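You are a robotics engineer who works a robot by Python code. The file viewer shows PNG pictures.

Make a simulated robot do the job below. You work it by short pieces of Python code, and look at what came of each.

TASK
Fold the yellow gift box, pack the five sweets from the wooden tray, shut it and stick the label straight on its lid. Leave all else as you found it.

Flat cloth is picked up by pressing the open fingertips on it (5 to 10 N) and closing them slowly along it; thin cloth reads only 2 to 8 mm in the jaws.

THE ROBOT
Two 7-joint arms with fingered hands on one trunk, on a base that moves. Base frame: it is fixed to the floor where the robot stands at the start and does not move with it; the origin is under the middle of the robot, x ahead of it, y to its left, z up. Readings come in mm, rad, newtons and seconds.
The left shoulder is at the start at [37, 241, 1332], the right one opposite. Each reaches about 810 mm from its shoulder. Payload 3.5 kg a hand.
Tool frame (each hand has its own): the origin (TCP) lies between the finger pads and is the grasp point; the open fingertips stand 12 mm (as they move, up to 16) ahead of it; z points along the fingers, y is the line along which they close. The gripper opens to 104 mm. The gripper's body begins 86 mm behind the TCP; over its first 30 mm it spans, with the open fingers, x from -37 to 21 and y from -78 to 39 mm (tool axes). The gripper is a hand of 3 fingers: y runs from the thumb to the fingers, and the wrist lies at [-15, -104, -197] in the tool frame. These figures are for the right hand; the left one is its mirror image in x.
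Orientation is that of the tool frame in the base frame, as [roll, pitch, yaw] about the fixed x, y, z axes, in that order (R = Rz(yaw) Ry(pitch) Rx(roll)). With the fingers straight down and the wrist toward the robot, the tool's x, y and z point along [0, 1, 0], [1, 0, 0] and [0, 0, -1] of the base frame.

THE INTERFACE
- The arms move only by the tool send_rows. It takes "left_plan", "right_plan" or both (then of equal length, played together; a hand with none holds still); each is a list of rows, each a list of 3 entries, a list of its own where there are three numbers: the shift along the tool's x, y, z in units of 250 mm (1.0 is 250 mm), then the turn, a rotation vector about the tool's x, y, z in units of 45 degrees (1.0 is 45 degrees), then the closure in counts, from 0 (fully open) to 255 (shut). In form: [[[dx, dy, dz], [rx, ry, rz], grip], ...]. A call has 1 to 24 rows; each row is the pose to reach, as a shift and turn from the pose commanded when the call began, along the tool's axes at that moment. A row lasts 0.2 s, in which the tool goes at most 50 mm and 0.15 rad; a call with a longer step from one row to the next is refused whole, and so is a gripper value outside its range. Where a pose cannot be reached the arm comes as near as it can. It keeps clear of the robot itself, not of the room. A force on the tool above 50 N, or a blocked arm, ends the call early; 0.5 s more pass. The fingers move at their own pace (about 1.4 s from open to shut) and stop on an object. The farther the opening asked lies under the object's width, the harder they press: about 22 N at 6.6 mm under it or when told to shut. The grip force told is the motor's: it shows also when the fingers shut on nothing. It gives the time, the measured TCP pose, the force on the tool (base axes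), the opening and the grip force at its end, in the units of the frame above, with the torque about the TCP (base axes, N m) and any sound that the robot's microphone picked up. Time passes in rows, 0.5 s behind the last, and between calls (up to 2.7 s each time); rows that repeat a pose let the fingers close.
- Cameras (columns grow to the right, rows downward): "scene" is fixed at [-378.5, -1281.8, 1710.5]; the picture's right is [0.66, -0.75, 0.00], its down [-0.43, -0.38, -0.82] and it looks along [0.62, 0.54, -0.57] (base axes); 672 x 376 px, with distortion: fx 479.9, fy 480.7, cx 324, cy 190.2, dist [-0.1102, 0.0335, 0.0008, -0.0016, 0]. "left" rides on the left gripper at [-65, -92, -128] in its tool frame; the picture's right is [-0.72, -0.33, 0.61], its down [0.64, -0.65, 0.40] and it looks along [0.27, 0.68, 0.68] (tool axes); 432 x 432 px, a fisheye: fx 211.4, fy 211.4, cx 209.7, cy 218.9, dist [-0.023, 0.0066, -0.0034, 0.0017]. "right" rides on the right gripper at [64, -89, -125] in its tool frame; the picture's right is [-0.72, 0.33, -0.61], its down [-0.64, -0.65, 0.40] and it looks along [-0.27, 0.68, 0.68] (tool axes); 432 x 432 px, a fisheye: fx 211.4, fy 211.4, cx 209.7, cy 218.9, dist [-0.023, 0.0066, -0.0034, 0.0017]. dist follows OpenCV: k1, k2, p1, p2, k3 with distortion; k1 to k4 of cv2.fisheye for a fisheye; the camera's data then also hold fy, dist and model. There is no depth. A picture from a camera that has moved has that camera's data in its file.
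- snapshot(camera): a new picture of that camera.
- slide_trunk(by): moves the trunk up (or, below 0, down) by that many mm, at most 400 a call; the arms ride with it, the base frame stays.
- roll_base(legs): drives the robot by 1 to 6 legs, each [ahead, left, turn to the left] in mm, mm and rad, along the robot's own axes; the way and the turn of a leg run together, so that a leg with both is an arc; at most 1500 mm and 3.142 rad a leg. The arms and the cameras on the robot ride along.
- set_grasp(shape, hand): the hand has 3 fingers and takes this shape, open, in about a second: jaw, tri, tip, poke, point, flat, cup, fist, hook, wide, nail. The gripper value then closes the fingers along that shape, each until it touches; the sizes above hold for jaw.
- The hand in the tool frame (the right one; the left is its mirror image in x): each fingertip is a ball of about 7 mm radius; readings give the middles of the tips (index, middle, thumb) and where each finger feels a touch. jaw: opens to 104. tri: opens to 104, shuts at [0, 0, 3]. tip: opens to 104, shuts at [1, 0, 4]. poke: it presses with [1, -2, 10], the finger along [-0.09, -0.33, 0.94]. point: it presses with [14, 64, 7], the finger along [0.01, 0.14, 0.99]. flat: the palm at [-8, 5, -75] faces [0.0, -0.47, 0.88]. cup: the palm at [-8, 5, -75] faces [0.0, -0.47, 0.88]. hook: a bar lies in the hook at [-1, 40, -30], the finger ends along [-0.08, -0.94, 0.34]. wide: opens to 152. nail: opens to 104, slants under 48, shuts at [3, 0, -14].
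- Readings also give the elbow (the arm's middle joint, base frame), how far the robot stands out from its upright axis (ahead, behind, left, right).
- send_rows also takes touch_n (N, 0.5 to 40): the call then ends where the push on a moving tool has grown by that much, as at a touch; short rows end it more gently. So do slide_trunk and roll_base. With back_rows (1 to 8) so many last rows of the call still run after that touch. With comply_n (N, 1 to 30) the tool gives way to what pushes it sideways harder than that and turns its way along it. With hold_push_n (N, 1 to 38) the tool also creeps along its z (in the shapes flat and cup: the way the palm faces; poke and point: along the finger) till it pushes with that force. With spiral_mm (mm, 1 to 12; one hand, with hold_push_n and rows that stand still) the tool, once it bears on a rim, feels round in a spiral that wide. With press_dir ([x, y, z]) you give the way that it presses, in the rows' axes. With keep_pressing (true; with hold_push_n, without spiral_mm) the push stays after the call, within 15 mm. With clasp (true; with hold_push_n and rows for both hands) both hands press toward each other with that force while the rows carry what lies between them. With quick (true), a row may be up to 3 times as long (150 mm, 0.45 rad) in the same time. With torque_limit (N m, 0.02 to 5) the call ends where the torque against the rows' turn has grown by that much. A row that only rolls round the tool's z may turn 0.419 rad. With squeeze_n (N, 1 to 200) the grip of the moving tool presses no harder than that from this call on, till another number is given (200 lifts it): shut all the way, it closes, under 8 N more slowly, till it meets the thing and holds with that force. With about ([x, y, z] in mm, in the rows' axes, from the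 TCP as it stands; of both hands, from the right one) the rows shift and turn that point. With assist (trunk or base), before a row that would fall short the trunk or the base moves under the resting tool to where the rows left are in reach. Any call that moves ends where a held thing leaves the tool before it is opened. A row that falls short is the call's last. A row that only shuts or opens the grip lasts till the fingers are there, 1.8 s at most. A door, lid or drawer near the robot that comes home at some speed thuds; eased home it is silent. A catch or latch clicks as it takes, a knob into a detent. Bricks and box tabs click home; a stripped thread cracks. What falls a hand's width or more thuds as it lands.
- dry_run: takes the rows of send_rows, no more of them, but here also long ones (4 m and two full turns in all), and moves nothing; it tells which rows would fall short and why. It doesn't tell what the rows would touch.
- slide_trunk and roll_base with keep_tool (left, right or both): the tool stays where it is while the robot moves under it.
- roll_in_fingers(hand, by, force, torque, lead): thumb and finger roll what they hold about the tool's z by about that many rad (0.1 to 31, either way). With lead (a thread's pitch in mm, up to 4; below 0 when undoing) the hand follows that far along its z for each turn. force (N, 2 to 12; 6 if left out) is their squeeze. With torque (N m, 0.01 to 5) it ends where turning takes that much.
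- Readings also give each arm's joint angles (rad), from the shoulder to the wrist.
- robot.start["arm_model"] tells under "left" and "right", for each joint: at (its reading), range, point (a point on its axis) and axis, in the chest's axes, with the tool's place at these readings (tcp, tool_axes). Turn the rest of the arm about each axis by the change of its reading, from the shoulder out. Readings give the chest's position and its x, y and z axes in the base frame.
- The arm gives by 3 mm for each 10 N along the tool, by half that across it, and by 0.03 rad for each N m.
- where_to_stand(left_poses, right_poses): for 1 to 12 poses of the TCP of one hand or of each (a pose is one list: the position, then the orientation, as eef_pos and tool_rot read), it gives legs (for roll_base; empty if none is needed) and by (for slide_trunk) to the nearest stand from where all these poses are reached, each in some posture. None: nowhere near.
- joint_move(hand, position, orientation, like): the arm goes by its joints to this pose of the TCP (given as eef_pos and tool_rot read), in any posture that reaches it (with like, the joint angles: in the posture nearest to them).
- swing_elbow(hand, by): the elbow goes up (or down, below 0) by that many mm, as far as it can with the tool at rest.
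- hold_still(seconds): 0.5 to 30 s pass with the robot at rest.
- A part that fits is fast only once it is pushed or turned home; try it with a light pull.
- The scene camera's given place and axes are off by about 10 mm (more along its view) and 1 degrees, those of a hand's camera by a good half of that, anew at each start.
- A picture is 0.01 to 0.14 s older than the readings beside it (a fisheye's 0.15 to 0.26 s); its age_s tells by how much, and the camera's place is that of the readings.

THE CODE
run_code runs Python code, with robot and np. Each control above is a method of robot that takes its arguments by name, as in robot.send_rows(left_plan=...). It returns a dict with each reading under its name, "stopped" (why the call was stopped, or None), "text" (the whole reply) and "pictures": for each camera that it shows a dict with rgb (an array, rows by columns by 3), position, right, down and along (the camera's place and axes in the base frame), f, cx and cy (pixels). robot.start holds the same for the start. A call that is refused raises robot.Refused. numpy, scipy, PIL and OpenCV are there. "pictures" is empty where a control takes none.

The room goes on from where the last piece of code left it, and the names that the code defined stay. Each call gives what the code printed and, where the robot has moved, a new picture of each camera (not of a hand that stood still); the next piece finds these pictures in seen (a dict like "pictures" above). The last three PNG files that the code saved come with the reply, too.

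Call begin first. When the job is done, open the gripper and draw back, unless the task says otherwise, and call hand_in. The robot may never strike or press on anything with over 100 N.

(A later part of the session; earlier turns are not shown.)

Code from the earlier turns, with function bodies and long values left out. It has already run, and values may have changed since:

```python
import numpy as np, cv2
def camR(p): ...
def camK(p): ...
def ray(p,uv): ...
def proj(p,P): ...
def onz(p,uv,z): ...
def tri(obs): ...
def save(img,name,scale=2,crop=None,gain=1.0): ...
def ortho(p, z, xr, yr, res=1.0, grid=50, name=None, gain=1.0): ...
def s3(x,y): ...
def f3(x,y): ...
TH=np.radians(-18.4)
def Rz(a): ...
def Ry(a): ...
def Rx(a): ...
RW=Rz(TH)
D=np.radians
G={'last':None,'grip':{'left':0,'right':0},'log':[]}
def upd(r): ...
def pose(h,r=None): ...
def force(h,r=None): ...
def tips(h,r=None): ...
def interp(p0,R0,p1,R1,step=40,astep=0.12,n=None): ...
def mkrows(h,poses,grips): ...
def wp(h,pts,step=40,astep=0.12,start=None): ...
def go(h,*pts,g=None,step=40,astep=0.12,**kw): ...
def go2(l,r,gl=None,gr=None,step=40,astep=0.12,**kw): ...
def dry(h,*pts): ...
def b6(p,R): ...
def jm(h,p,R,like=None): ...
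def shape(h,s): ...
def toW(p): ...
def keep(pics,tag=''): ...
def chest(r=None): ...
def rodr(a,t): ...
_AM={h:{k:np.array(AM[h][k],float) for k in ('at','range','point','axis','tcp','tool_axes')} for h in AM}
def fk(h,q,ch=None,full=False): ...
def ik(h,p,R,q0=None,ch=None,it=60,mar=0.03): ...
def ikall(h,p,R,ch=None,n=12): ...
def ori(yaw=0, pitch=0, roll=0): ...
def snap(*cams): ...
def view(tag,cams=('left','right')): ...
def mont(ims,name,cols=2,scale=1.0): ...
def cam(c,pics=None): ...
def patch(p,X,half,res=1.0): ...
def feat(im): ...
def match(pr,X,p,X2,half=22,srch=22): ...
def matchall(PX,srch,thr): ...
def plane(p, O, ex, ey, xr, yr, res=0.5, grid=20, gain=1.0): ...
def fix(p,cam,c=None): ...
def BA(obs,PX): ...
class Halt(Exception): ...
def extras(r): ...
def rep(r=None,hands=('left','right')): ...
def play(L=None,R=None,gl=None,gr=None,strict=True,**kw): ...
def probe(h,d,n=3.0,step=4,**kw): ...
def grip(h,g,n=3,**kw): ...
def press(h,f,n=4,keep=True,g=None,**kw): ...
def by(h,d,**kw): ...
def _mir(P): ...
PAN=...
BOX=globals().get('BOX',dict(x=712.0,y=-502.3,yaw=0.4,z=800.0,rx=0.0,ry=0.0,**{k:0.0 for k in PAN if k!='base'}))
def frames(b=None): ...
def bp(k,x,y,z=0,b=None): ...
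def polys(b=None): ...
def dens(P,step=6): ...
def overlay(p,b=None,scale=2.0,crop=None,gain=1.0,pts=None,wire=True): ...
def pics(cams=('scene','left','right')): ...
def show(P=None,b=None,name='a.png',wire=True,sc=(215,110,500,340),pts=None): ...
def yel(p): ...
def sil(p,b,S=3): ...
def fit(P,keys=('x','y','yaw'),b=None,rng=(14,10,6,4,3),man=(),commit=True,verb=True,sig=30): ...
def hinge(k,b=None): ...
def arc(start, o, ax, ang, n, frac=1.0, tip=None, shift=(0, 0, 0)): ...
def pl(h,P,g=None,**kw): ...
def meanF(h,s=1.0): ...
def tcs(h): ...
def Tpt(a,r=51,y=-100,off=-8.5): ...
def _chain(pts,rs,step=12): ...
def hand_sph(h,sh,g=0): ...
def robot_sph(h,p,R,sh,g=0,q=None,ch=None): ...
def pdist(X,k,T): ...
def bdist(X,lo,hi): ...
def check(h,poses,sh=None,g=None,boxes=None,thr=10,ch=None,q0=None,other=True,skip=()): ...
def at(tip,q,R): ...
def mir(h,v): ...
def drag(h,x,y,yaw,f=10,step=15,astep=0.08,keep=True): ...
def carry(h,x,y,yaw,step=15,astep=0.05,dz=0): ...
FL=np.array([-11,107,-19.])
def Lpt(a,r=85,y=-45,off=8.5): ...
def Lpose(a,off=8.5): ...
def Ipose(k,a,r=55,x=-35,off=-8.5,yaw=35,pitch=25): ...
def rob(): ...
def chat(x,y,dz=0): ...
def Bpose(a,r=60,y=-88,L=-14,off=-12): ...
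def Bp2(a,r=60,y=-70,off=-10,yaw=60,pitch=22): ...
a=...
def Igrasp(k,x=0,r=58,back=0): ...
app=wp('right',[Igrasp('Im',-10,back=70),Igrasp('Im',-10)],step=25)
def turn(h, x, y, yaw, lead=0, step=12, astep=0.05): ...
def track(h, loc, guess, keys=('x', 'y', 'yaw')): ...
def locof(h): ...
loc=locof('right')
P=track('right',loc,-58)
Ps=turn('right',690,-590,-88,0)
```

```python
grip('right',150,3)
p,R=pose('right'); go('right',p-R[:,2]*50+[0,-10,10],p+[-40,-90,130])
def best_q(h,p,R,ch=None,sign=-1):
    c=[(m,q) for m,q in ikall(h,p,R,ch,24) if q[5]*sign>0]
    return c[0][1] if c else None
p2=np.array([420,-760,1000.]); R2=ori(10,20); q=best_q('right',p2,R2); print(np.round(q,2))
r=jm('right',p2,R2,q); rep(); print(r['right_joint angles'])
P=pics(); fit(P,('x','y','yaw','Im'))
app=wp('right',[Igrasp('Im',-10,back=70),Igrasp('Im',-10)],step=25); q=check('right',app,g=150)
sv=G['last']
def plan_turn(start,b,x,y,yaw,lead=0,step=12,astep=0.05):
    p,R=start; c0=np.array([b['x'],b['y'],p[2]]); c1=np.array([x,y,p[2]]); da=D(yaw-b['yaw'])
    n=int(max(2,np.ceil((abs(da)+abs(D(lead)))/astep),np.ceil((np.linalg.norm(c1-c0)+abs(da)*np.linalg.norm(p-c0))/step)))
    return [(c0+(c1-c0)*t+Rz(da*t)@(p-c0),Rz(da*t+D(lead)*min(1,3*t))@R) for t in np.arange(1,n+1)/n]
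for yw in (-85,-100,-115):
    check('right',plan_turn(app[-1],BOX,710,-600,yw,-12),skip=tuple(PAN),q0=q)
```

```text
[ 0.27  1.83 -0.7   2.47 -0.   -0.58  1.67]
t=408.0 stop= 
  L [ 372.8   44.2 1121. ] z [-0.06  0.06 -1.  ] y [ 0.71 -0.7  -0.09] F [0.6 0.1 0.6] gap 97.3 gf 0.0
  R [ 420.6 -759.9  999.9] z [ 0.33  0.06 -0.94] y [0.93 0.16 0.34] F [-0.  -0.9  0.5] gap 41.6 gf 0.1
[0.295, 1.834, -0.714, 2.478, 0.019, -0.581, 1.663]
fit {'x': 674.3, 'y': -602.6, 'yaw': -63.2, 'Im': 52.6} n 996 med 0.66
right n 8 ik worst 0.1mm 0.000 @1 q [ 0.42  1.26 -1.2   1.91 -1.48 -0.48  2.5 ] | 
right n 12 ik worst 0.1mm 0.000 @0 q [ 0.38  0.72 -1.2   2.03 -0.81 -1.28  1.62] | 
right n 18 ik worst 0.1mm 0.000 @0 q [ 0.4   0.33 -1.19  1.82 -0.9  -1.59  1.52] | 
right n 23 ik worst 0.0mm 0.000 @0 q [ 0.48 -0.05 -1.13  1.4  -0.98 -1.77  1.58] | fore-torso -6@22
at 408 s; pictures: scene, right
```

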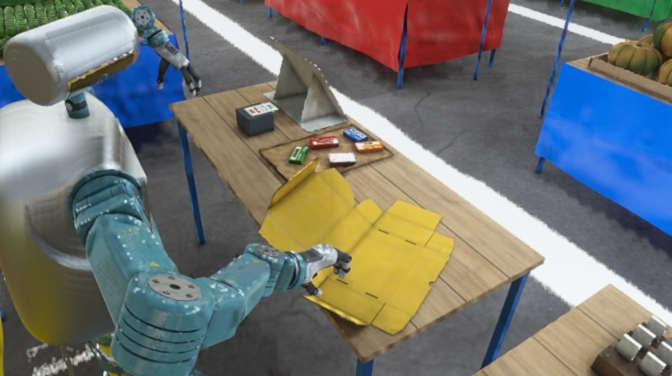

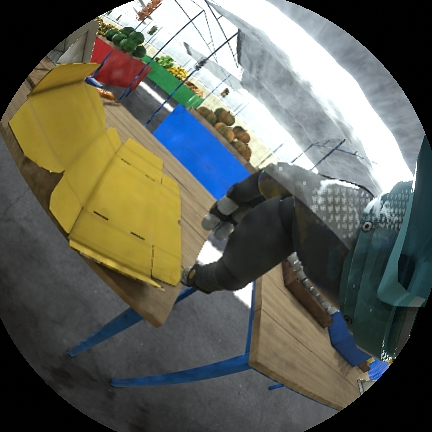

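```python
pl('right',app,g=150); grip('right',255,2,squeeze_n=22); loc=locof('right')
Ps=turn('right',705,-590,-108,-12); check('right',Ps,skip=tuple(PAN)); pl('right',Ps); rep(hands=['right'])
P=track('right',loc,-108)
grip('right',150,3)
p,R=pose('right'); go('right',p-R[:,2]*50+[0,0,10],([400,-640,960],ori(0,20)),([400,-700,1000],ori(10,10)))
upd(robot.roll_base(legs=[[0,-170,0]]))
P=pics(); fit(P,('x','y','yaw','Im'))
app=wp('left',[([400,-330,1060],ori(-30,10)),Igrasp('Im',0,back=80),Igrasp('Im',0)],step=25); q=check('left',app,g=150)
for yw in (-140,-160,-180):
    check('left',plan_turn(app[-1],BOX,640,-590,yw,-12),skip=tuple(PAN),q0=q)
show(P,sc=None);
```

```text
right n 20 ik worst 0.1mm 0.000 @0 q [ 0.41  0.09 -1.15  1.61 -0.99 -1.7   1.51] | fore-torso -3@19
t=419.1 stop= {'right_touch': [[7.6, -2.3, 4.0], [-14.4, 0.2, 3.9], [1.3, -4.9, 2.0]]}
  R [ 479.1 -506.7  848.9] z [ 0.53 -0.31 -0.79] y [ 0.69 -0.39  0.61] F [-0.1 -0.6  0.2] gap 0.2 gf 22.0
fit {'x': 700.7, 'y': -600.4, 'yaw': -111.0} n 807 med 0.91
t=424.2 stop= {'right hand out of reach, approached as far as the arm can': 'row 7 (row 7: joint 4 at its end (1 is at the shoulder); short by 13.0 mm and 0.052 rad)'}
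  L [ 372.4   44.4 1120.9] z [-0.06  0.06 -1.  ] y [ 0.71 -0.7  -0.09] F [-0.4 -0.9  0.3] gap 97.3 gf 0.1
  R [ 413.4 -602.7  944.7] z [ 0.4  -0.06 -0.91] y [ 0.91 -0.12  0.41] F [ 0.8 -0.6  0.2] gap 42.0 gf 0.1
Traceback (most recent call last):
  File "code51", line 6, in <module>
    p,R=pose('right'); go('right',p-R[:,2]*50+[0,0,10],([400,-640,960],ori(0,20)),([400,-700,1000],ori(10,10)))
                       ~~^^^^^^^^^^^^^^^^^^^^^^^^^^^^^^^^^^^^^^^^^^^^^^^^^^^^^^^^^^^^^^^^^^^^^^^^^^^^^^^^^^^^^^
Halt: ['right hand out of reach, approached as far as the arm can']None
at 424 s; pictures: scene, right
```

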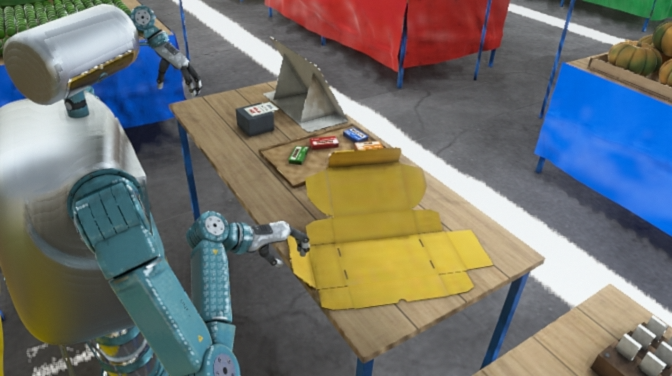

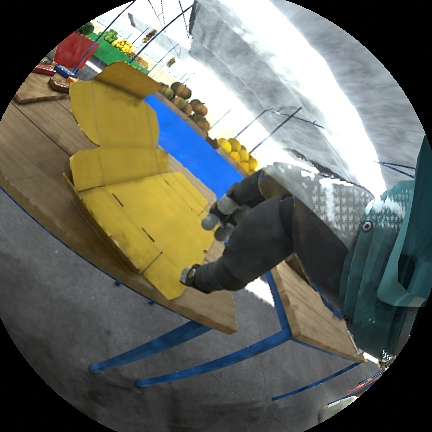

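```python
go('right',([500,-740,1000],ori(15,5)))
upd(robot.roll_base(legs=[[10,-150,0]]))
P=pics(); fit(P,('x','y','yaw','Im'))
app=wp('left',[([440,-300,1040],ori(-40,10)),Igrasp('Im',0,back=80),Igrasp('Im',0)],step=25); q=check('left',app,g=150)
for yw in (-140,-160,-180):
    check('left',plan_turn(app[-1],BOX,640,-590,yw,-12),skip=tuple(PAN),q0=q)
print(rob(),G['last']['left_joint angles'])
```

```text
t=426.9 stop= {'right hand out of reach, approached as far as the arm can': 'row 1 (row 1: joint 4 at its end (1 is at the shoulder); short by 23.0 mm and 0.07 rad)'}
  L [ 372.2   44.4 1121. ] z [-0.06  0.06 -1.  ] y [ 0.71 -0.7  -0.09] F [-0.7  0.1 -0.2] gap 97.3 gf 0.0
  R [ 419.2 -611.4  947.4] z [ 0.38 -0.06 -0.92] y [ 0.92 -0.09  0.39] F [ 0.3 -0.3  0.6] gap 42.0 gf 0.1
Traceback (most recent call last):
  File "code52", line 2, in <module>
    go('right',([500,-740,1000],ori(15,5)))
    ~~^^^^^^^^^^^^^^^^^^^^^^^^^^^^^^^^^^^^^
Halt: ['right hand out of reach, approached as far as the arm can']None
at 427 s; pictures: scene, right
```

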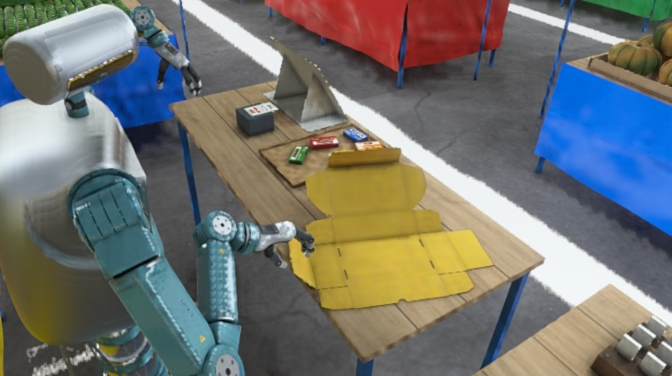

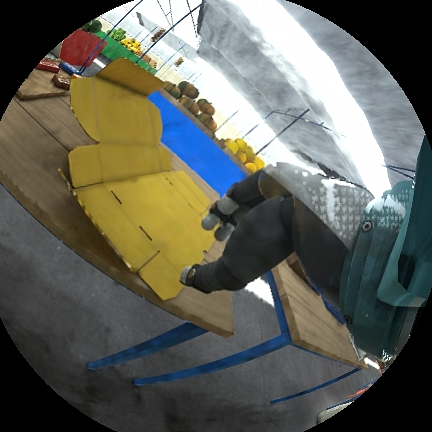

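```python
print(G['last']['right_joint angles'])
Ps=wp('right',[pose('right')[0]+[90,-20,0],([530,-780,950],ori(20,10))]); check('right',Ps)
pl('right',Ps); rep()
upd(robot.roll_base(legs=[[10,-150,0]]))
P=pics(); fit(P,('x','y','yaw','Im'))
app=wp('left',[([460,-300,1020],ori(-40,10)),Igrasp('Im',0,back=80),Igrasp('Im',0)],step=25); q=check('left',app,g=150)
for yw in (-140,-160,-180):
    check('left',plan_turn(app[-1],BOX,640,-590,yw,-12),skip=tuple(PAN),q0=q)
print(rob(),G['last']['left_joint angles'])
```

```text
[0.29, 0.693, -0.829, 2.51, -0.328, -1.58, 1.058]
right n 8 ik worst 0.1mm 0.000 @5 q [ 0.63  1.24 -0.67  1.87  1.11 -0.73  0.21] | 
t=431.1 stop= 
  L [ 372.4   44.3 1120.9] z [-0.06  0.06 -1.  ] y [ 0.71 -0.7  -0.09] F [ 0.1  0.3 -0.5] gap 97.3 gf 0.0
  R [ 533.  -780.9  951.5] z [ 0.17  0.06 -0.98] y [0.92 0.34 0.18] F [0.  0.3 0.1] gap 42.0 gf 0.1
fit {'x': 701.8, 'y': -601.3, 'yaw': -110.9, 'Im': 49.5} n 959 med 0.73
left n 24 ik worst 0.2mm 0.001 @10 q [ 0.62  0.68 -1.48  1.94 -0.87 -0.95  1.69] | body-torso 9@19
left n 16 ik worst 9.1mm 0.109 @15 q [ 1.53  0.84 -2.54  1.68 -1.78 -0.81  2.97] | thumb-table 1@15
left n 23 ik worst 38.1mm 0.465 @22 q [ 1.55  0.78 -2.54  1.48 -1.94 -0.82  2.97] | thumb-table -1@9
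left n 30 ik worst 66.9mm 0.793 @29 q [ 1.52  0.65 -2.54  1.18 -2.12 -0.91  2.97] | thumb-table -1@8
[ 2.42188492e+01 -5.77162176e+02 -3.85941763e-03] [1.58, 1.73, -1.178, 1.812, 2.005, -1.414, -0.661]
at 433 s; pictures: scene, right, left
```

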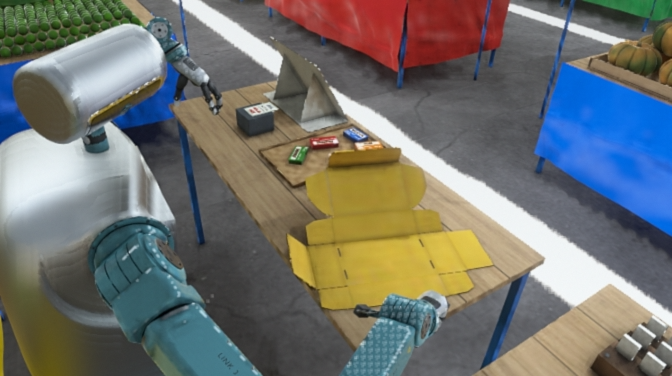

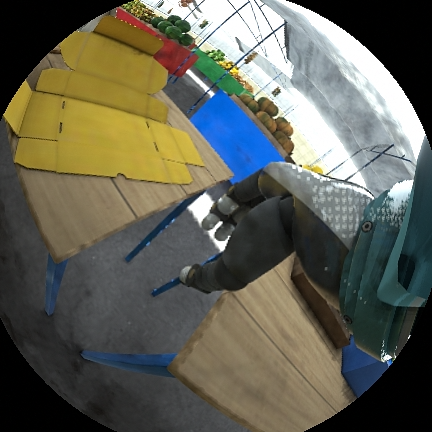

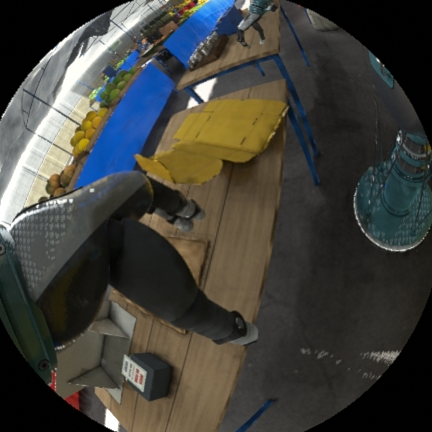

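```python
lib10=r'''
def rob():
    a=G['last']['robot x, y, heading']; v=RW.T@np.array([a[0],a[1],0.]); return np.array([v[0],v[1],a[2]-TH])
def chat(x,y,dz=0):
    cp,cR=chest(); r=rob(); return cp+[x-r[0],y-r[1],dz],cR
def torso_d(h,q,ch):
    cp,cR=ch; _,_,pts,_=fk(h,q,ch,True); S=np.array(_chain([pts[5],pts[3]],[45,52],40))
    return (bdist((S[:,:3]-cp)@cR,(-120,-130,-300),(110,130,30))-S[:,3]-30).min()
def follow(h,poses,q,ch):
    m=_AM[h]; mar=9; td=1e9; qs=[]
    for p,R in poses:
        q,e,a=ik(h,np.array(p,float),R,q,ch,it=25); qs.append(q)
        if e>2 or a>0.02: return -1,0,qs
        mar=min(mar,np.minimum(q-m['range'][:,0],m['range'][:,1]-q).min()); td=min(td,torso_d(h,q,ch))
    return mar,td,qs
def postures(h,poses,ch=None,n=16,sub=3,top=3):
    ch=ch or chest(); ps=poses[::sub]+[poses[-1]]; out=[]
    for m,q in ikall(h,*poses[0],ch,n):
        mar,td,qs=follow(h,ps,q,ch)
        if mar>0: out.append((min(mar,0.5)+min(td,40)/100,mar,td,q,qs[-1]))
    out.sort(key=lambda x:-x[0])
    for o in out[:top]: print('  %s mar %.2f torso %.0f'%(h,o[1],o[2]),np.round(o[3],2),'->',np.round(o[4],2))
    if not out: print('  none')
    return out[0][3] if out else None
def safe(h,P,g=None,boxes=None,skip=(),thr=10,**kw):
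    check(h,P,g=g if np.isscalar(g) else None,boxes=boxes,skip=skip,thr=thr)
    Q=[P[int(round(i))] for i in np.linspace(0,len(P)-1,min(24,len(P)))]
    t=robot.dry_run(**{h+'_plan':mkrows(h,Q,[G['grip'][h]]*len(Q))})['text']
    if 'every row is in reach' not in t: raise Halt(t)
    return pl(h,P,g,**kw)
'''
open('lib10.py','w').write(lib10); exec(lib10)
pre=Igrasp('Im',0,back=100); pre=(pre[0]+[30,30,20],pre[1])
app=[pre]+wp('left',[Igrasp('Im',0,back=60),Igrasp('Im',0)],start=pre,step=25)
full=app+plan_turn(app[-1],BOX,640,-590,-180,-12)
for rx,ry in ((24,-577),(24,-650),(80,-650)):
    print(rx,ry); q=postures('left',full,chat(rx,ry))
```

```text
24 -577
  none
24 -650
  none
80 -650
  none
at 433 s; pictures: none, as the robot has not moved
```

```python
t1=plan_turn(app[-1],BOX,660,-605,-142,-12); b1=dict(BOX,x=660,y=-605,yaw=-142)
t2=plan_turn(t1[-1],b1,610,-610,-180,0)
q=postures('left',app+t1)
mar,td,qs=follow('left',app+t1,q,chest())
for rx,ry in ((130,-540),(150,-560),(130,-480)):
    m2,td2,qs2=follow('left',t2,qs[-1],chat(rx,ry)); print(rx,ry,m2,td2,np.round(qs2[0],2),np.round(qs2[-1],2))
```

```text
left mar 0.14 torso 33 [ 0.26  0.87 -0.97  2.37 -0.61 -0.86  1.26] -> [ 0.4   0.72 -0.61  1.42 -0.86  0.75  1.46]
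  left mar 0.03 torso 18 [-0.08  0.6  -0.55  2.37  2.77  0.67 -2.38] -> [ 0.64  0.88 -1.07  1.42  2.8  -0.61 -2.  ]
  left mar 0.14 torso -6 [-0.25  0.24 -0.28  2.37  0.07 -0.6   0.06] -> [ 1.05  0.92 -1.7   1.42  0.35  0.61  0.66]
130 -540 0.2649147226955817 173.6161947218369 [ 0.11  0.86 -0.6   1.8  -0.85  0.55  1.42] [ 1.    0.36 -0.85  0.35 -0.96  1.74  1.06]
150 -560 0.3133880089364416 189.28496056995277 [ 0.    0.9  -0.52  1.84 -0.79  0.58  1.34] [ 0.88  0.5  -0.81  0.62 -0.94  1.69  1.14]
130 -480 0.4494600834482101 153.65779359974943 [ 0.23  0.78 -0.79  1.84 -1.    0.39  1.55] [ 0.92  0.36 -0.88  0.61 -0.92  1.56  1.19]
at 433 s; pictures: none, as the robot has not moved
```

```python
Ps=wp('left',[([460,-300,1030],ori(-35,15)),pre],step=30); safe('left',Ps,150); print(G['last']['left_joint angles'])
P=pics(); fit(P,('x','y','yaw','Im'))
safe('left',wp('left',[Igrasp('Im',0,back=60),Igrasp('Im',0)],step=25),150)
grip('left',255,2,squeeze_n=22); loc=locof('left'); rep(hands=['left'])
safe('left',turn('left',660,-605,-142,-12),skip=tuple(PAN)); print(G['last']['left_joint angles'])
P=track('left',loc,-142); show(P,sc=None);
```

```text
left n 15 ik worst 0.2mm 0.001 @11 q [ 0.78  0.97 -1.55  2.37 -0.69 -1.08  1.6 ] | 
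[0.735, 0.97, -1.503, 2.368, -0.689, -1.061, 1.578]
fit {'x': 703.5, 'y': -602.6, 'yaw': -110.5, 'Im': 47.8} n 852 med 0.85
left n 6 ik worst 0.0mm 0.000 @0 q [ 0.65  0.66 -1.54  1.91 -0.92 -0.99  1.76] | 
t=443.0 stop= {'left_mean force': [0.1, -0.06, 0.23], 'left_touch': [[-5.4, -1.8, 4.6], [6.0, -1.5, 3.8], [-0.2, -5.4, 1.9]], 'right_mean force': [-0.01, 0.06, -0.17]}
  L [ 473.6 -516.   842.9] z [ 0.63 -0.24 -0.74] y [ 0.69 -0.26  0.67] F [ 1.  -0.6  1.5] gap 0.0 gf 22.1
left n 16 ik worst 13.7mm 0.163 @15 q [ 1.51  0.76 -2.54  1.59 -1.74 -0.85  2.97] | 
[0.363, 0.674, -0.522, 1.389, -0.901, 0.815, 1.452]
fit {'x': 671.6, 'y': -592.1, 'yaw': -137.8} n 689 med 0.97
at 447 s; pictures: scene, left, a.png
```

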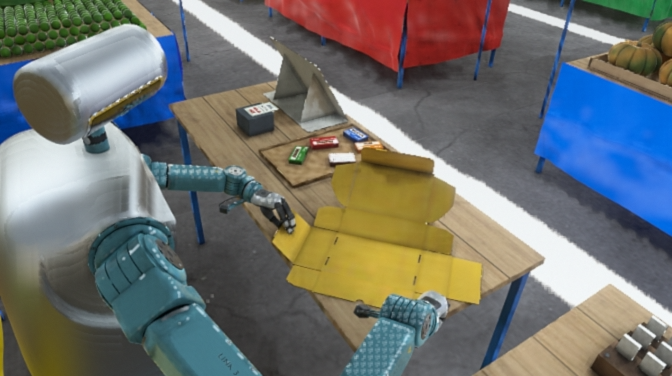

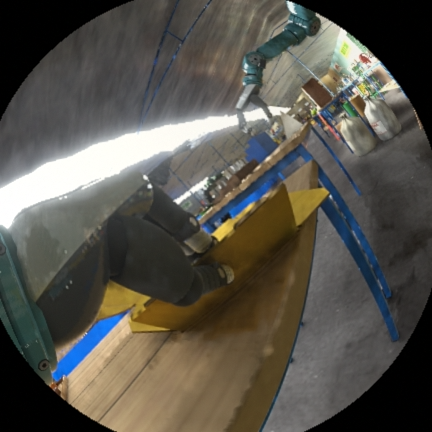

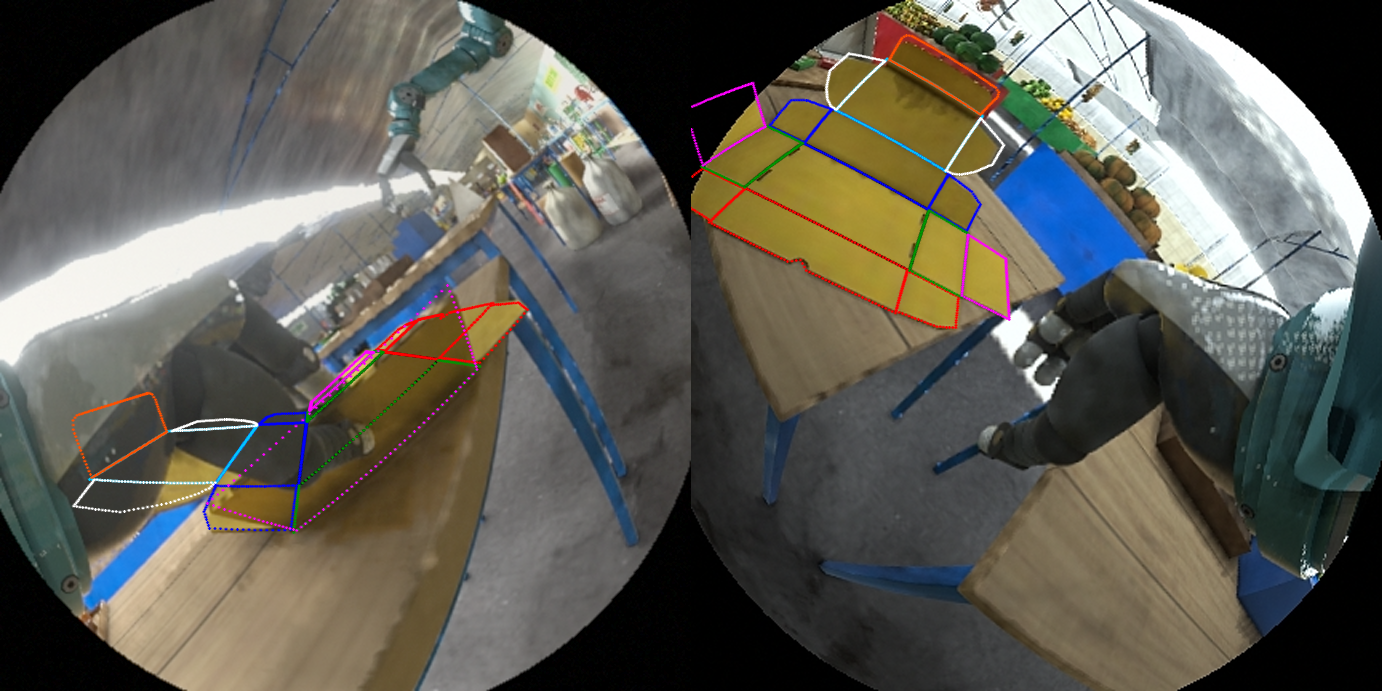

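```python
go('right',([480,-1020,980],ori(25,5)))
r=upd(robot.roll_base(legs=[[115,50,0]],keep_tool='left')); rep(); print(rob())
P=track('left',loc,BOX['yaw'])
safe('left',turn('left',590,-608,-178,0),skip=tuple(PAN)); print(G['last']['left_joint angles'])
P=track('left',loc,-178); show(P,sc=None);
```

```text
t=451.6 stop= {'left_touch': [[-7.7, 0.0, 5.0], [9.9, -3.1, 4.1], [-1.0, -3.4, 2.0]]}
  L [ 511.1 -410.8  844.8] z [ 0.29 -0.6  -0.74] y [ 0.33 -0.66  0.67] F [-0.   0.4  1.4] gap 0.0 gf 22.7
  R [ 595.9 -969.7  979.8] z [ 0.08  0.04 -1.  ] y [0.9  0.42 0.09] F [ 0.8 -0.2  1.2] gap 42.1 gf 0.1
[ 1.39230144e+02 -5.26572632e+02 -3.85941763e-03]
fit {'x': 669.1, 'y': -595.5, 'yaw': -139.7} n 633 med 0.81
left n 21 ik worst 0.0mm 0.000 @20 q [ 0.76  0.51 -0.73  0.83 -0.96  1.61  1.23] | 
[0.761, 0.515, -0.744, 0.836, -0.949, 1.599, 1.234]
fit {'x': 616.0, 'y': -605.4, 'yaw': -171.3} n 543 med 0.99
at 456 s; pictures: scene, right, left, a.png
```

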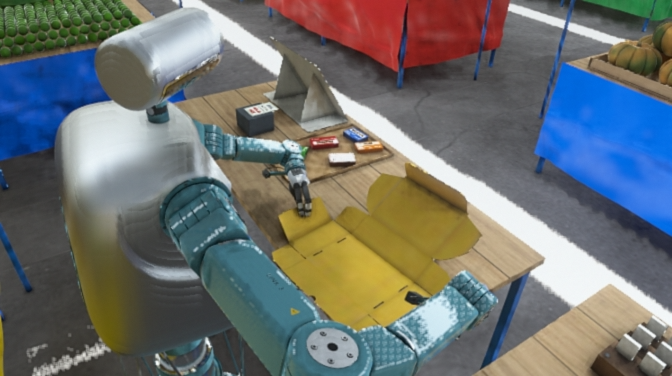

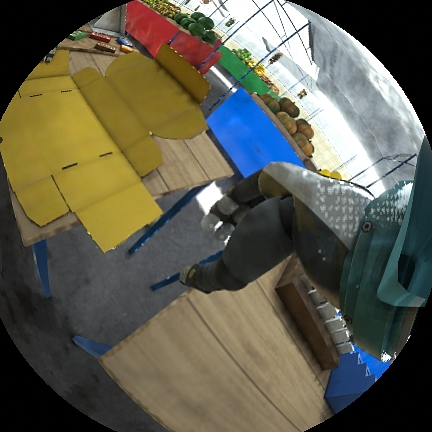

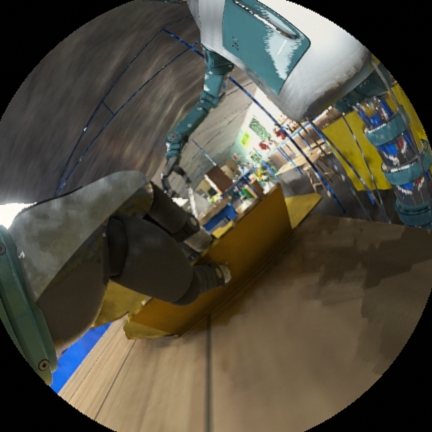

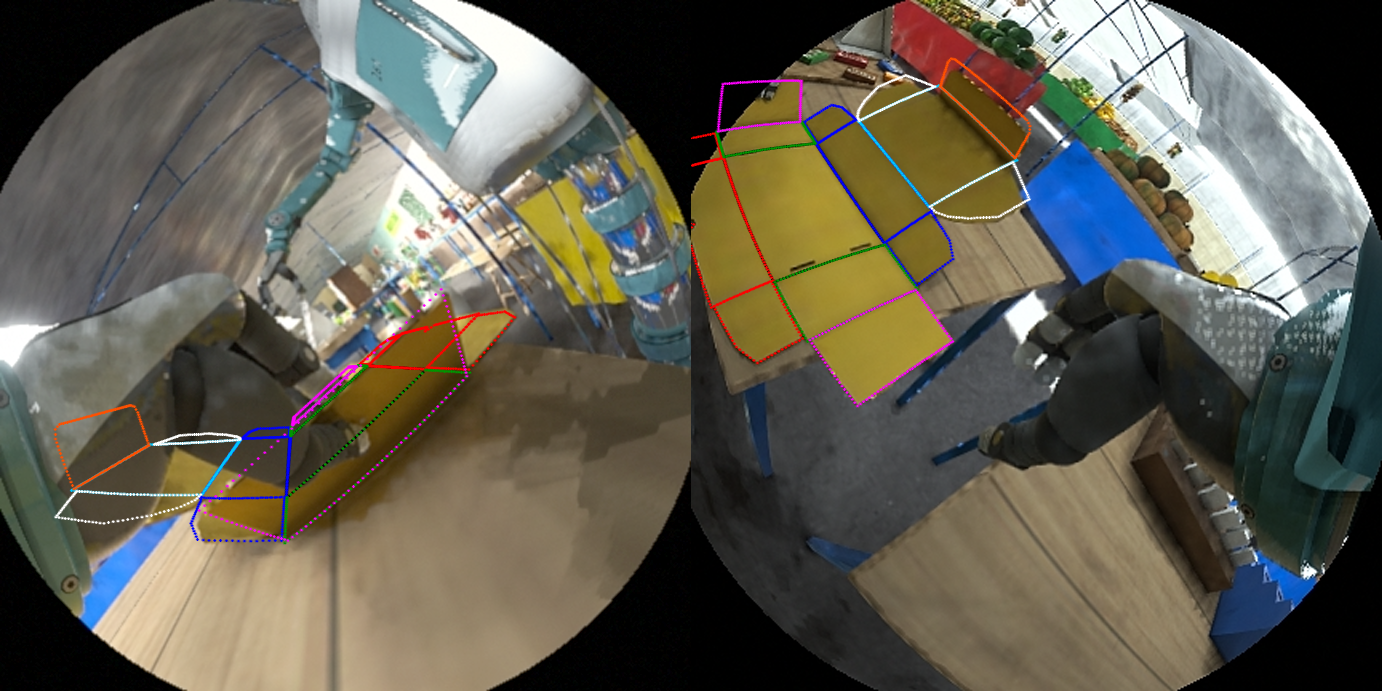

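```python
p,R=pose('left'); safe('left',wp('left',[(p+[3,0,0],Rz(D(-8))@R)],astep=0.03),skip=tuple(PAN))
P=track('left',loc,-178)
p,R=pose('left'); go('left',(p,Rz(D(8))@R),astep=0.05); grip('left',160,3)
p,R=pose('left'); safe('left',wp('left',[p-R[:,2]*50+[0,0,10],([560,-330,930],ori(-70,10))],step=25))
P=pics(); fit(P,('x','y','yaw','Im','B','L')); show(P); print(G['last']['left_joint angles'],G['last']['right_joint angles'])
```

```text
left n 5 ik worst 0.1mm 0.000 @4 q [ 0.93  0.37 -0.82  0.48 -1.02  1.81  1.08] | 
fit {'x': 589.7, 'y': -609.4, 'yaw': -177.8} n 462 med 0.82
left n 10 ik worst 0.1mm 0.000 @8 q [ 0.72  1.1  -0.85  1.99 -1.53  0.87  2.49] | 
fit {'x': 584.8, 'y': -607.3, 'yaw': -179.4, 'Im': 44.9, 'B': 29.7, 'L': 0.4} n 803 med 0.83
[0.695, 1.094, -0.813, 1.997, -1.543, 0.873, 2.499] [0.517, 1.595, -0.642, 1.813, 1.772, -0.63, -0.339]
at 463 s; pictures: scene, left, a.png, as.png
```

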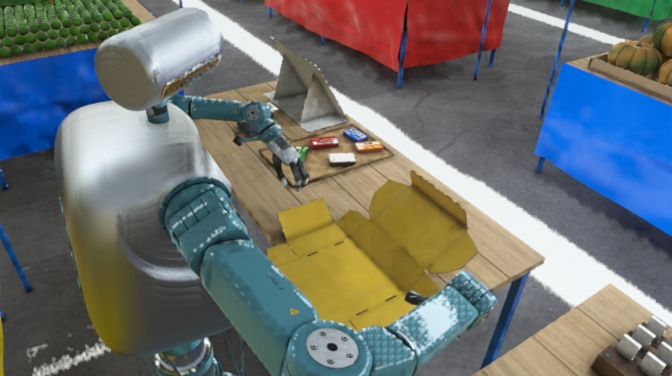

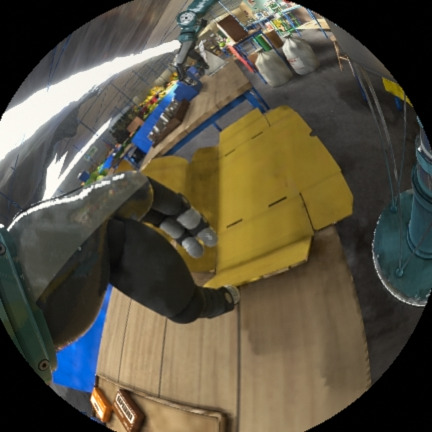

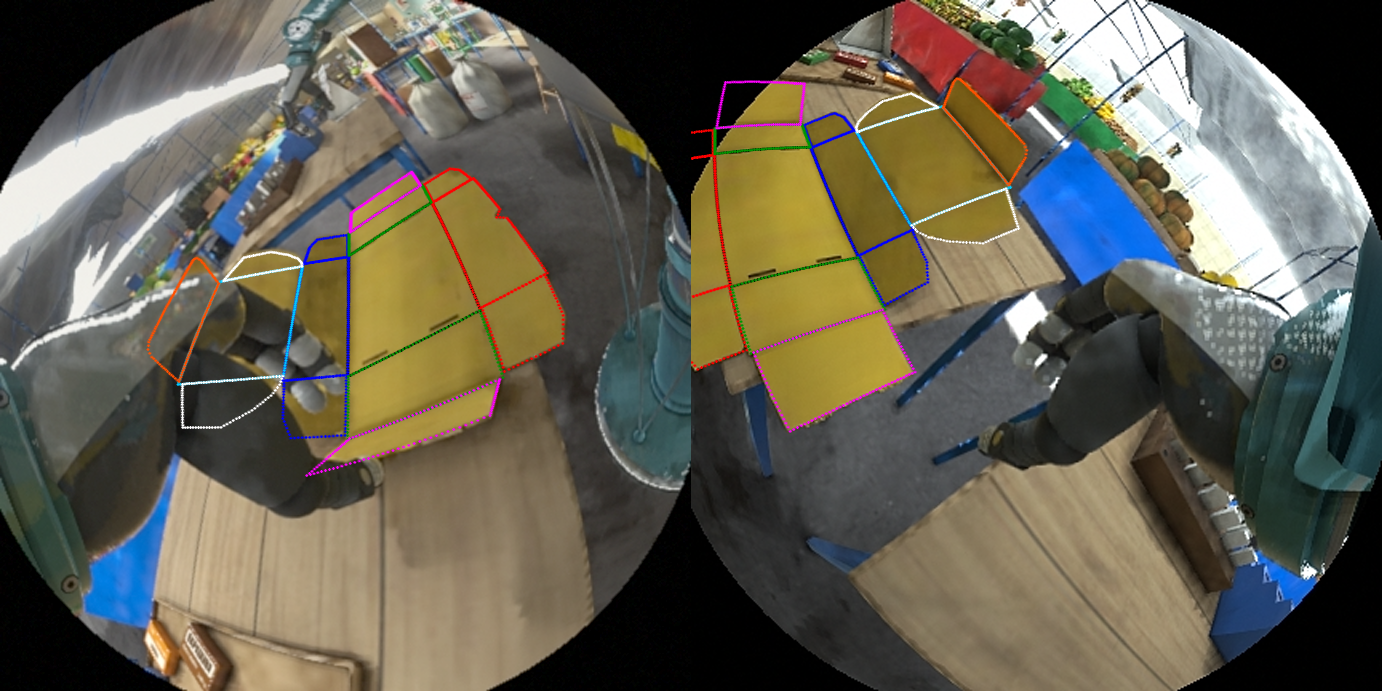

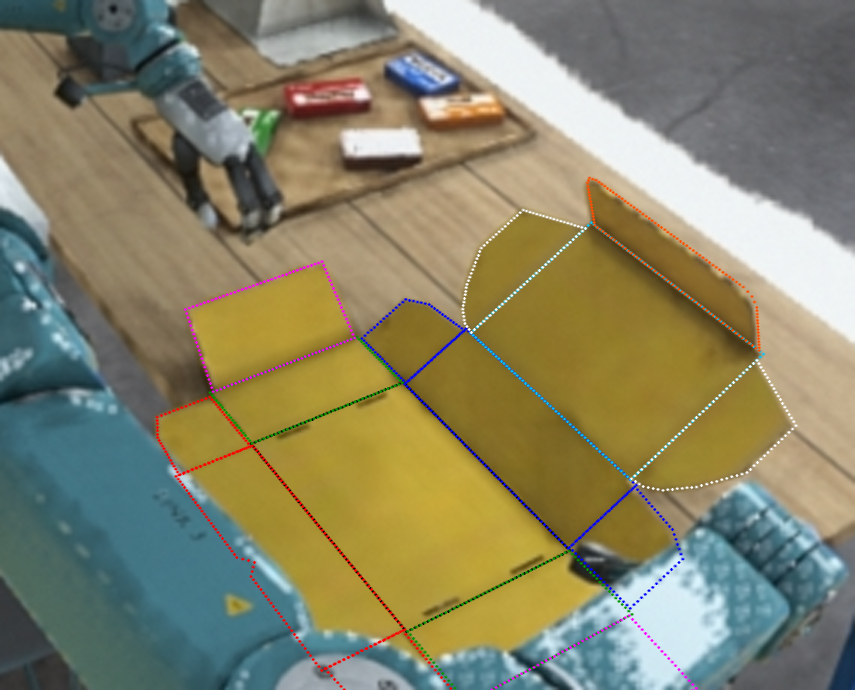

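```python
go('right',([480,-960,960],ori(40,10)))
shape('right','flat'); shape('left','wide')
upd(robot.roll_base(legs=[[-70,-85,0]])); print(rob())
def yw(): return BOX['yaw']+180
def Fpose(a,r=58,y=30,off=-9):
    return at(FL,bp('F',83+r,y,off,dict(BOX,F=a)),ori(yw()+np.interp(a,[0,90],[55,45]),np.interp(a,[0,30,125],[36,32,5])))
pL=(bp('base',-25,0,40),ori(-88+yw(),0))
Pl=wp('left',[pL,(pL[0]-[0,0,46],pL[1])]); check('left',Pl); postures('left',Pl[-2:])
p1,R1=Fpose(0,off=-28)
app=wp('right',[(p1+[-70,-70,60],R1),(p1+[-60,-50,0],R1),(p1,R1)],step=25); q=check('right',app)
angs=list(range(0,130,10)); O=robot_sph('left',*Pl[-1],'wide',0)
check('right',[Fpose(a) for a in angs],boxes=[dict(BOX,F=a) for a in angs],q0=q,other=O)
postures('right',app[8:]+[Fpose(a) for a in angs]);
```

```text
[ 7.07475842e+01 -6.09951760e+02 -7.85941763e-03]
left n 9 ik worst 0.2mm 0.000 @6 q [ 1.05  0.07 -1.07  0.73 -1.69  1.04  1.96] | index-table -15@8, middle-table -15@8, thumb-table -14@8, thumb-base -9@8, index-base -5@8, middle-base -5@8
  left mar 0.47 torso 127 [ 1.07  0.12 -1.07  0.84 -1.71  1.08  2.05] -> [ 1.05  0.07 -1.07  0.73 -1.7   1.05  1.96]
  left mar 0.45 torso 121 [ 1.02  0.09 -0.95  0.84  1.32 -1.13 -1.1 ] -> [ 1.01  0.05 -0.95  0.73  1.33 -1.09 -1.19]
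  left mar 0.43 torso 115 [ 0.99  0.06 -0.84  0.84 -1.92  1.18  2.02] -> [ 0.98  0.02 -0.84  0.73 -1.91  1.14  1.94]
right n 22 ik worst 35.6mm 0.227 @9 q [ 0.41  0.73 -1.49  1.47  0.88  0.48 -0.29] | 
right n 13 ik worst 0.1mm 0.000 @2 q [-0.01  0.26 -0.35  2.14  0.46 -1.21 -0.33] | middle-F -4@0, index-F 5@0
  right mar 0.34 torso 71 [-0.73  1.35 -0.16  2.1   0.35  0.25  0.38] -> [ 0.48  0.78 -1.04  2.14  0.42 -0.89  0.41]
  right mar 0.34 torso 11 [-0.59  0.46  0.35  2.1   1.61 -0.96 -1.28] -> [-0.08 -0.01 -0.17  2.14  0.4  -1.33 -0.61]
  right mar 0.03 torso 53 [ 0.22  1.52 -1.23  2.1  -2.17 -0.38  2.97] -> [ 0.    0.29 -0.38  2.14 -2.68  1.19  2.85]
at 467 s; pictures: scene, right, left
```

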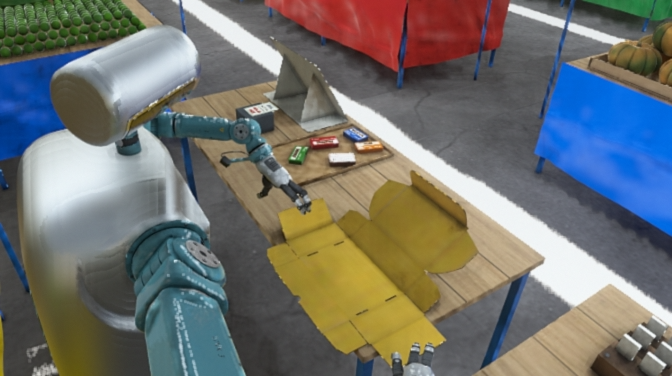

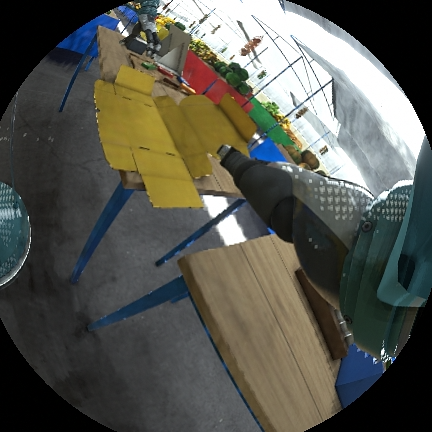

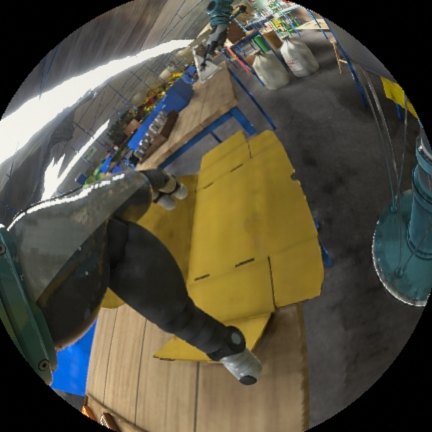

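```python
src=open('lib9.py').read().replace("    elif sh=='nail':","        if sh=='wide':\n            I=[KI,(6,60,-45),(7,73,-27),(7,81,-13)]; M=[KM,(-11,60,-45),(-11,73,-26),(-11,81,-11)]; T=[KT,(2,-52,-60),(0,-70,-30),(0,-83.5,-12.5)]\n    elif sh=='nail':")
open('lib9.py','w').write(src); exec(src)
P=pics(); fit(P,('x','y','yaw','Im','B','L'))
pL=(bp('base',-25,0,20),ori(-88+yw(),0))
safe('left',wp('left',[(pL[0]+[0,0,70],pL[1]),pL]))
probe('left',[0,0,-35],3,4); press('left',25); rep(hands=['left'])
p1,R1=Fpose(0,off=-28)
safe('right',wp('right',[([330,-900,900],ori(55,25)),(p1+[-60,-60,10],R1),(p1,R1)],step=25))
P=pics(); fit(P)
for a in (0,20,40,60,80,100,112,122):
    go('right',Fpose(a),step=7,astep=0.07); F=meanF('right',0.5); print(a,np.round(F,2),tcs('right'))
    if np.linalg.norm(F)>10: break
P=pics(); BOX.update(F=a); fit(P,('x','y','yaw','F')); show(P);
```

```text
fit {'x': 586.0, 'y': -606.7, 'yaw': -179.7, 'Im': 46.2, 'B': 28.8, 'L': 0.9} n 968 med 0.67
left n 8 ik worst 0.1mm 0.000 @5 q [ 1.08  0.12 -1.08  0.84 -1.7   1.08  2.05] | 
t=473.1 stop= {'left_mean force': [-1.09, 3.85, 17.9], 'left_still pressing with': 25, 'left_touch': [[-5.8, 82.4, -7.7], [7.5, 88.1, -7.8], [-0.9, -84.7, -10.6]], 'right_mean force': [0.26, 0.06, 0.16]}
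  L [ 611.5 -607.7  793.4] z [ 0.01 -0.02 -1.  ] y [ 0.04 -1.    0.02] F [-3.8  4.7 24.6] gap 152.0 gf 0.1
right n 21 ik worst 38.9mm 0.243 @10 q [-0.04  0.55 -0.73  1.47  2.59 -0.39 -2.38] | 
Traceback (most recent call last):
  File "code60", line 9, in <module>
    safe('right',wp('right',[([330,-900,900],ori(55,25)),(p1+[-60,-60,10],R1),(p1,R1)],step=25))
    ~~~~^^^^^^^^^^^^^^^^^^^^^^^^^^^^^^^^^^^^^^^^^^^^^^^^^^^^^^^^^^^^^^^^^^^^^^^^^^^^^^^^^^^^^^^^
Halt: right hand would fall short: row 8, 9, 10, 11, 12, 13, 14, 15, 16, 17, 18, 19, 20, 21 (row 8: joint 3, 5 at its end (1 is at the shoulder); short by 8.0 mm and 0.0 rad; another posture of the arm reaches the last pose; with assist the robot looks for a place from which the rows are in reach)
right fingertips at the last pose, as now bent (base frame): [[200.0, -736.0, 771.0], [223.0, -747.0, 772.0], [147.0, -740.0, 766.0]]
at 473 s; pictures: scene, left
```

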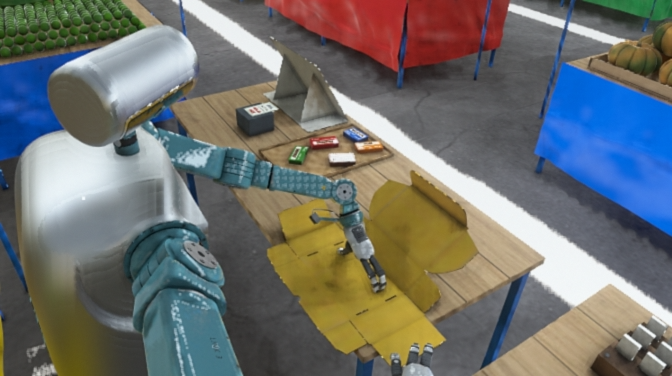

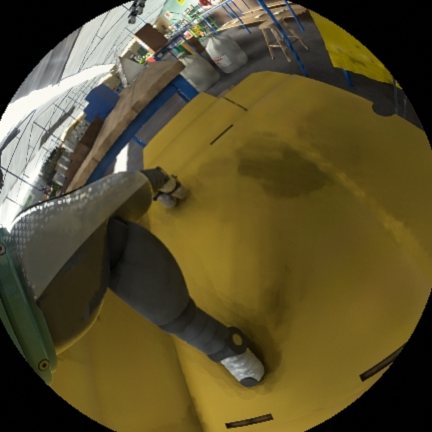

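```python
def repost(h,path,ch=None):
    # path[0] is a pose in free air: go there in the posture that suits the whole path
    q=postures(h,path,ch,top=2)
    if q is None: raise Halt('no posture')
    qc,e,a=ik(h,np.array(path[0][0],float),path[0][1])
    r=jm(h,*path[0],q); print('  now',r[h+'_joint angles'],extras(r).keys(),r['stopped']); return r
st0=(np.array([380,-1020,980.]),ori(55,10))
app=[st0]+wp('right',[([300,-900,850],ori(55,30)),(p1+[-60,-60,10],R1),(p1,R1)],start=st0,step=25)
postures('right',app+[Fpose(a) for a in angs],n=30,sub=2,top=5); print(G['last']['right_joint angles'],pose('right')[0])
```

```text
right mar 0.35 torso 48 [ 0.04  2.17 -0.84  2.04  0.35  0.65  0.84] -> [-0.01  0.23 -0.34  2.13  0.45 -1.23 -0.35]
  right mar 0.30 torso 63 [-0.13  2.27 -0.8   2.04  0.6   0.72  0.62] -> [ 0.07  0.41 -0.48  2.13  0.47 -1.14 -0.16]
  right mar 0.30 torso 27 [-0.84  1.07  0.93  2.04  1.97 -1.16 -1.04] -> [-0.05  0.08 -0.23  2.13  0.42 -1.3  -0.51]
  right mar 0.05 torso 47 [-1.1   1.15  1.07  2.04 -1.06  1.02  2.03] -> [-0.01  0.22 -0.33  2.13 -2.69  1.23  2.78]
  right mar 0.03 torso 47 [-1.12  1.15  1.08  2.04  2.09 -1.01 -1.12] -> [-0.01  0.23 -0.33  2.13  0.45 -1.23 -0.36]
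[0.871, 1.909, -1.337, 2.009, 2.642, -0.473, -1.424] [  406.79158788 -1043.23074343   962.        ]
at 473 s; pictures: none, as the robot has not moved
```

```python
r=upd(robot.swing_elbow(hand='right',by=-220)); print(r['right_joint angles'],RW.T@r['right_elbow'],extras(r))
safe('right',wp('right',[([310,-900,860],ori(55,28)),(p1+[-60,-60,10],R1),(p1,R1)],step=25))
P=pics(); fit(P)
for a in (0,20,40,60,80,100,112,122):
    go('right',Fpose(a),step=7,astep=0.07); F=meanF('right',0.5); print(a,np.round(F,2),tcs('right'))
    if np.linalg.norm(F)>10: break
P=pics(); BOX.update(F=a); fit(P,('x','y','yaw','F')); show(P);
```

```text
[2.651, 2.262, -2.361, 2.011, 1.656, -1.243, -0.796] [   45.1513525  -1098.50813623  1074.5       ] {'left_still pressing with': 25, 'left_touch': [None, [8.1, 87.8, -6.6], [0.7, -83.7, -10.9]]}
right n 22 ik worst 302.1mm 0.279 @21 q [ 2.27  2.54 -2.54  2.37  1.71 -0.98 -1.14] | 
Traceback (most recent call last):
  File "code62", line 3, in <module>
    safe('right',wp('right',[([310,-900,860],ori(55,28)),(p1+[-60,-60,10],R1),(p1,R1)],step=25))
    ~~~~^^^^^^^^^^^^^^^^^^^^^^^^^^^^^^^^^^^^^^^^^^^^^^^^^^^^^^^^^^^^^^^^^^^^^^^^^^^^^^^^^^^^^^^^
Halt: right hand would fall short: row 8, 9, 10, 11, 12, 13, 14, 15, 16, 17, 18, 19, 20, 21, 22 (row 8: joint 2, 3 at its end (1 is at the shoulder); short by 17.0 mm and 0.035 rad; another posture of the arm reaches the last pose; with assist the robot looks for a place from which the rows are in reach)
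right fingertips at the last pose, as now bent (base frame): [[199.0, -735.0, 770.0], [222.0, -747.0, 771.0], [147.0, -740.0, 765.0]]
at 476 s; pictures: scene
```

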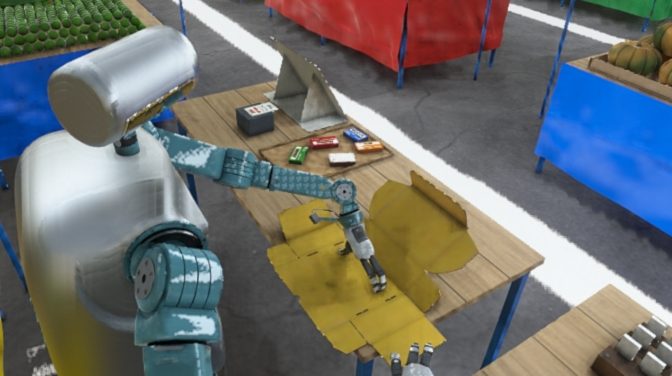

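```python
r=jm('right',*st0,[-0.84,1.07,0.93,2.04,1.97,-1.16,-1.04]); rep(); print(r['right_joint angles'])
safe('right',wp('right',[([310,-900,860],ori(55,28)),(p1+[-60,-60,10],R1),(p1,R1)],step=25))
P=pics(); fit(P)
for a in (0,20,40,60,80,100,112,122):
    go('right',Fpose(a),step=7,astep=0.07); F=meanF('right',0.5); print(a,np.round(F,2),tcs('right'))
    if np.linalg.norm(F)>10: break
P=pics(); BOX.update(F=a); fit(P,('x','y','yaw','F')); show(P);
```

```text
t=483.0 stop= {'left_still pressing with': 25, 'left_touch': [None, [8.5, 87.4, -6.3], [-0.3, -83.8, -10.4]]}
  L [ 612.2 -609.1  794.3] z [ 0.01 -0.03 -1.  ] y [ 0.03 -1.    0.03] F [-3.2  3.4 25. ] gap 151.4 gf 0.0
  R [  380.3 -1020.3   979.4] z [ 0.1   0.14 -0.98] y [0.57 0.81 0.18] F [0.3 0.7 0.7] gap 0.0 gf 0.0
[-0.777, 1.045, 0.913, 2.042, 1.939, -1.194, -1.016]
right n 21 ik worst 0.0mm 0.000 @16 q [-0.23  0.13 -0.11  1.48  1.68 -0.81 -1.91] | 
fit {'x': 585.6, 'y': -605.3, 'yaw': -179.9} n 451 med 0.75
0 [-0.04 -0.54 -1.05] [None, array([-18.1, -26.5,  13.6]), None]
20 [-0.13 -1.4  -4.55] [None, array([ -9.6, -14.6,  13.5]), None]
40 [-1.36 -0.41 -5.31] [None, array([ 3.3, -0.9,  7.4]), None]
60 [-3.4  -0.42 -4.17] [None, array([7.3, 3.6, 1.6]), None]
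80 [-3.97  1.37 -1.04] [None, array([7.5, 2.3, 2.3]), None]
100 [-3.8   1.25 -0.73] [None, array([9.3, 3. , 0. ]), None]
112 [-3.42 -0.18  0.13] [None, array([8.7, 3.2, 1. ]), None]
122 [-3.29 -0.22  1.38] [None, array([8.5, 3.2, 0.2]), None]
fit {'x': 585.0, 'y': -606.0, 'yaw': -179.9, 'F': 120.7} n 898 med 0.66
at 501 s; pictures: scene, right, a.png, as.png
```

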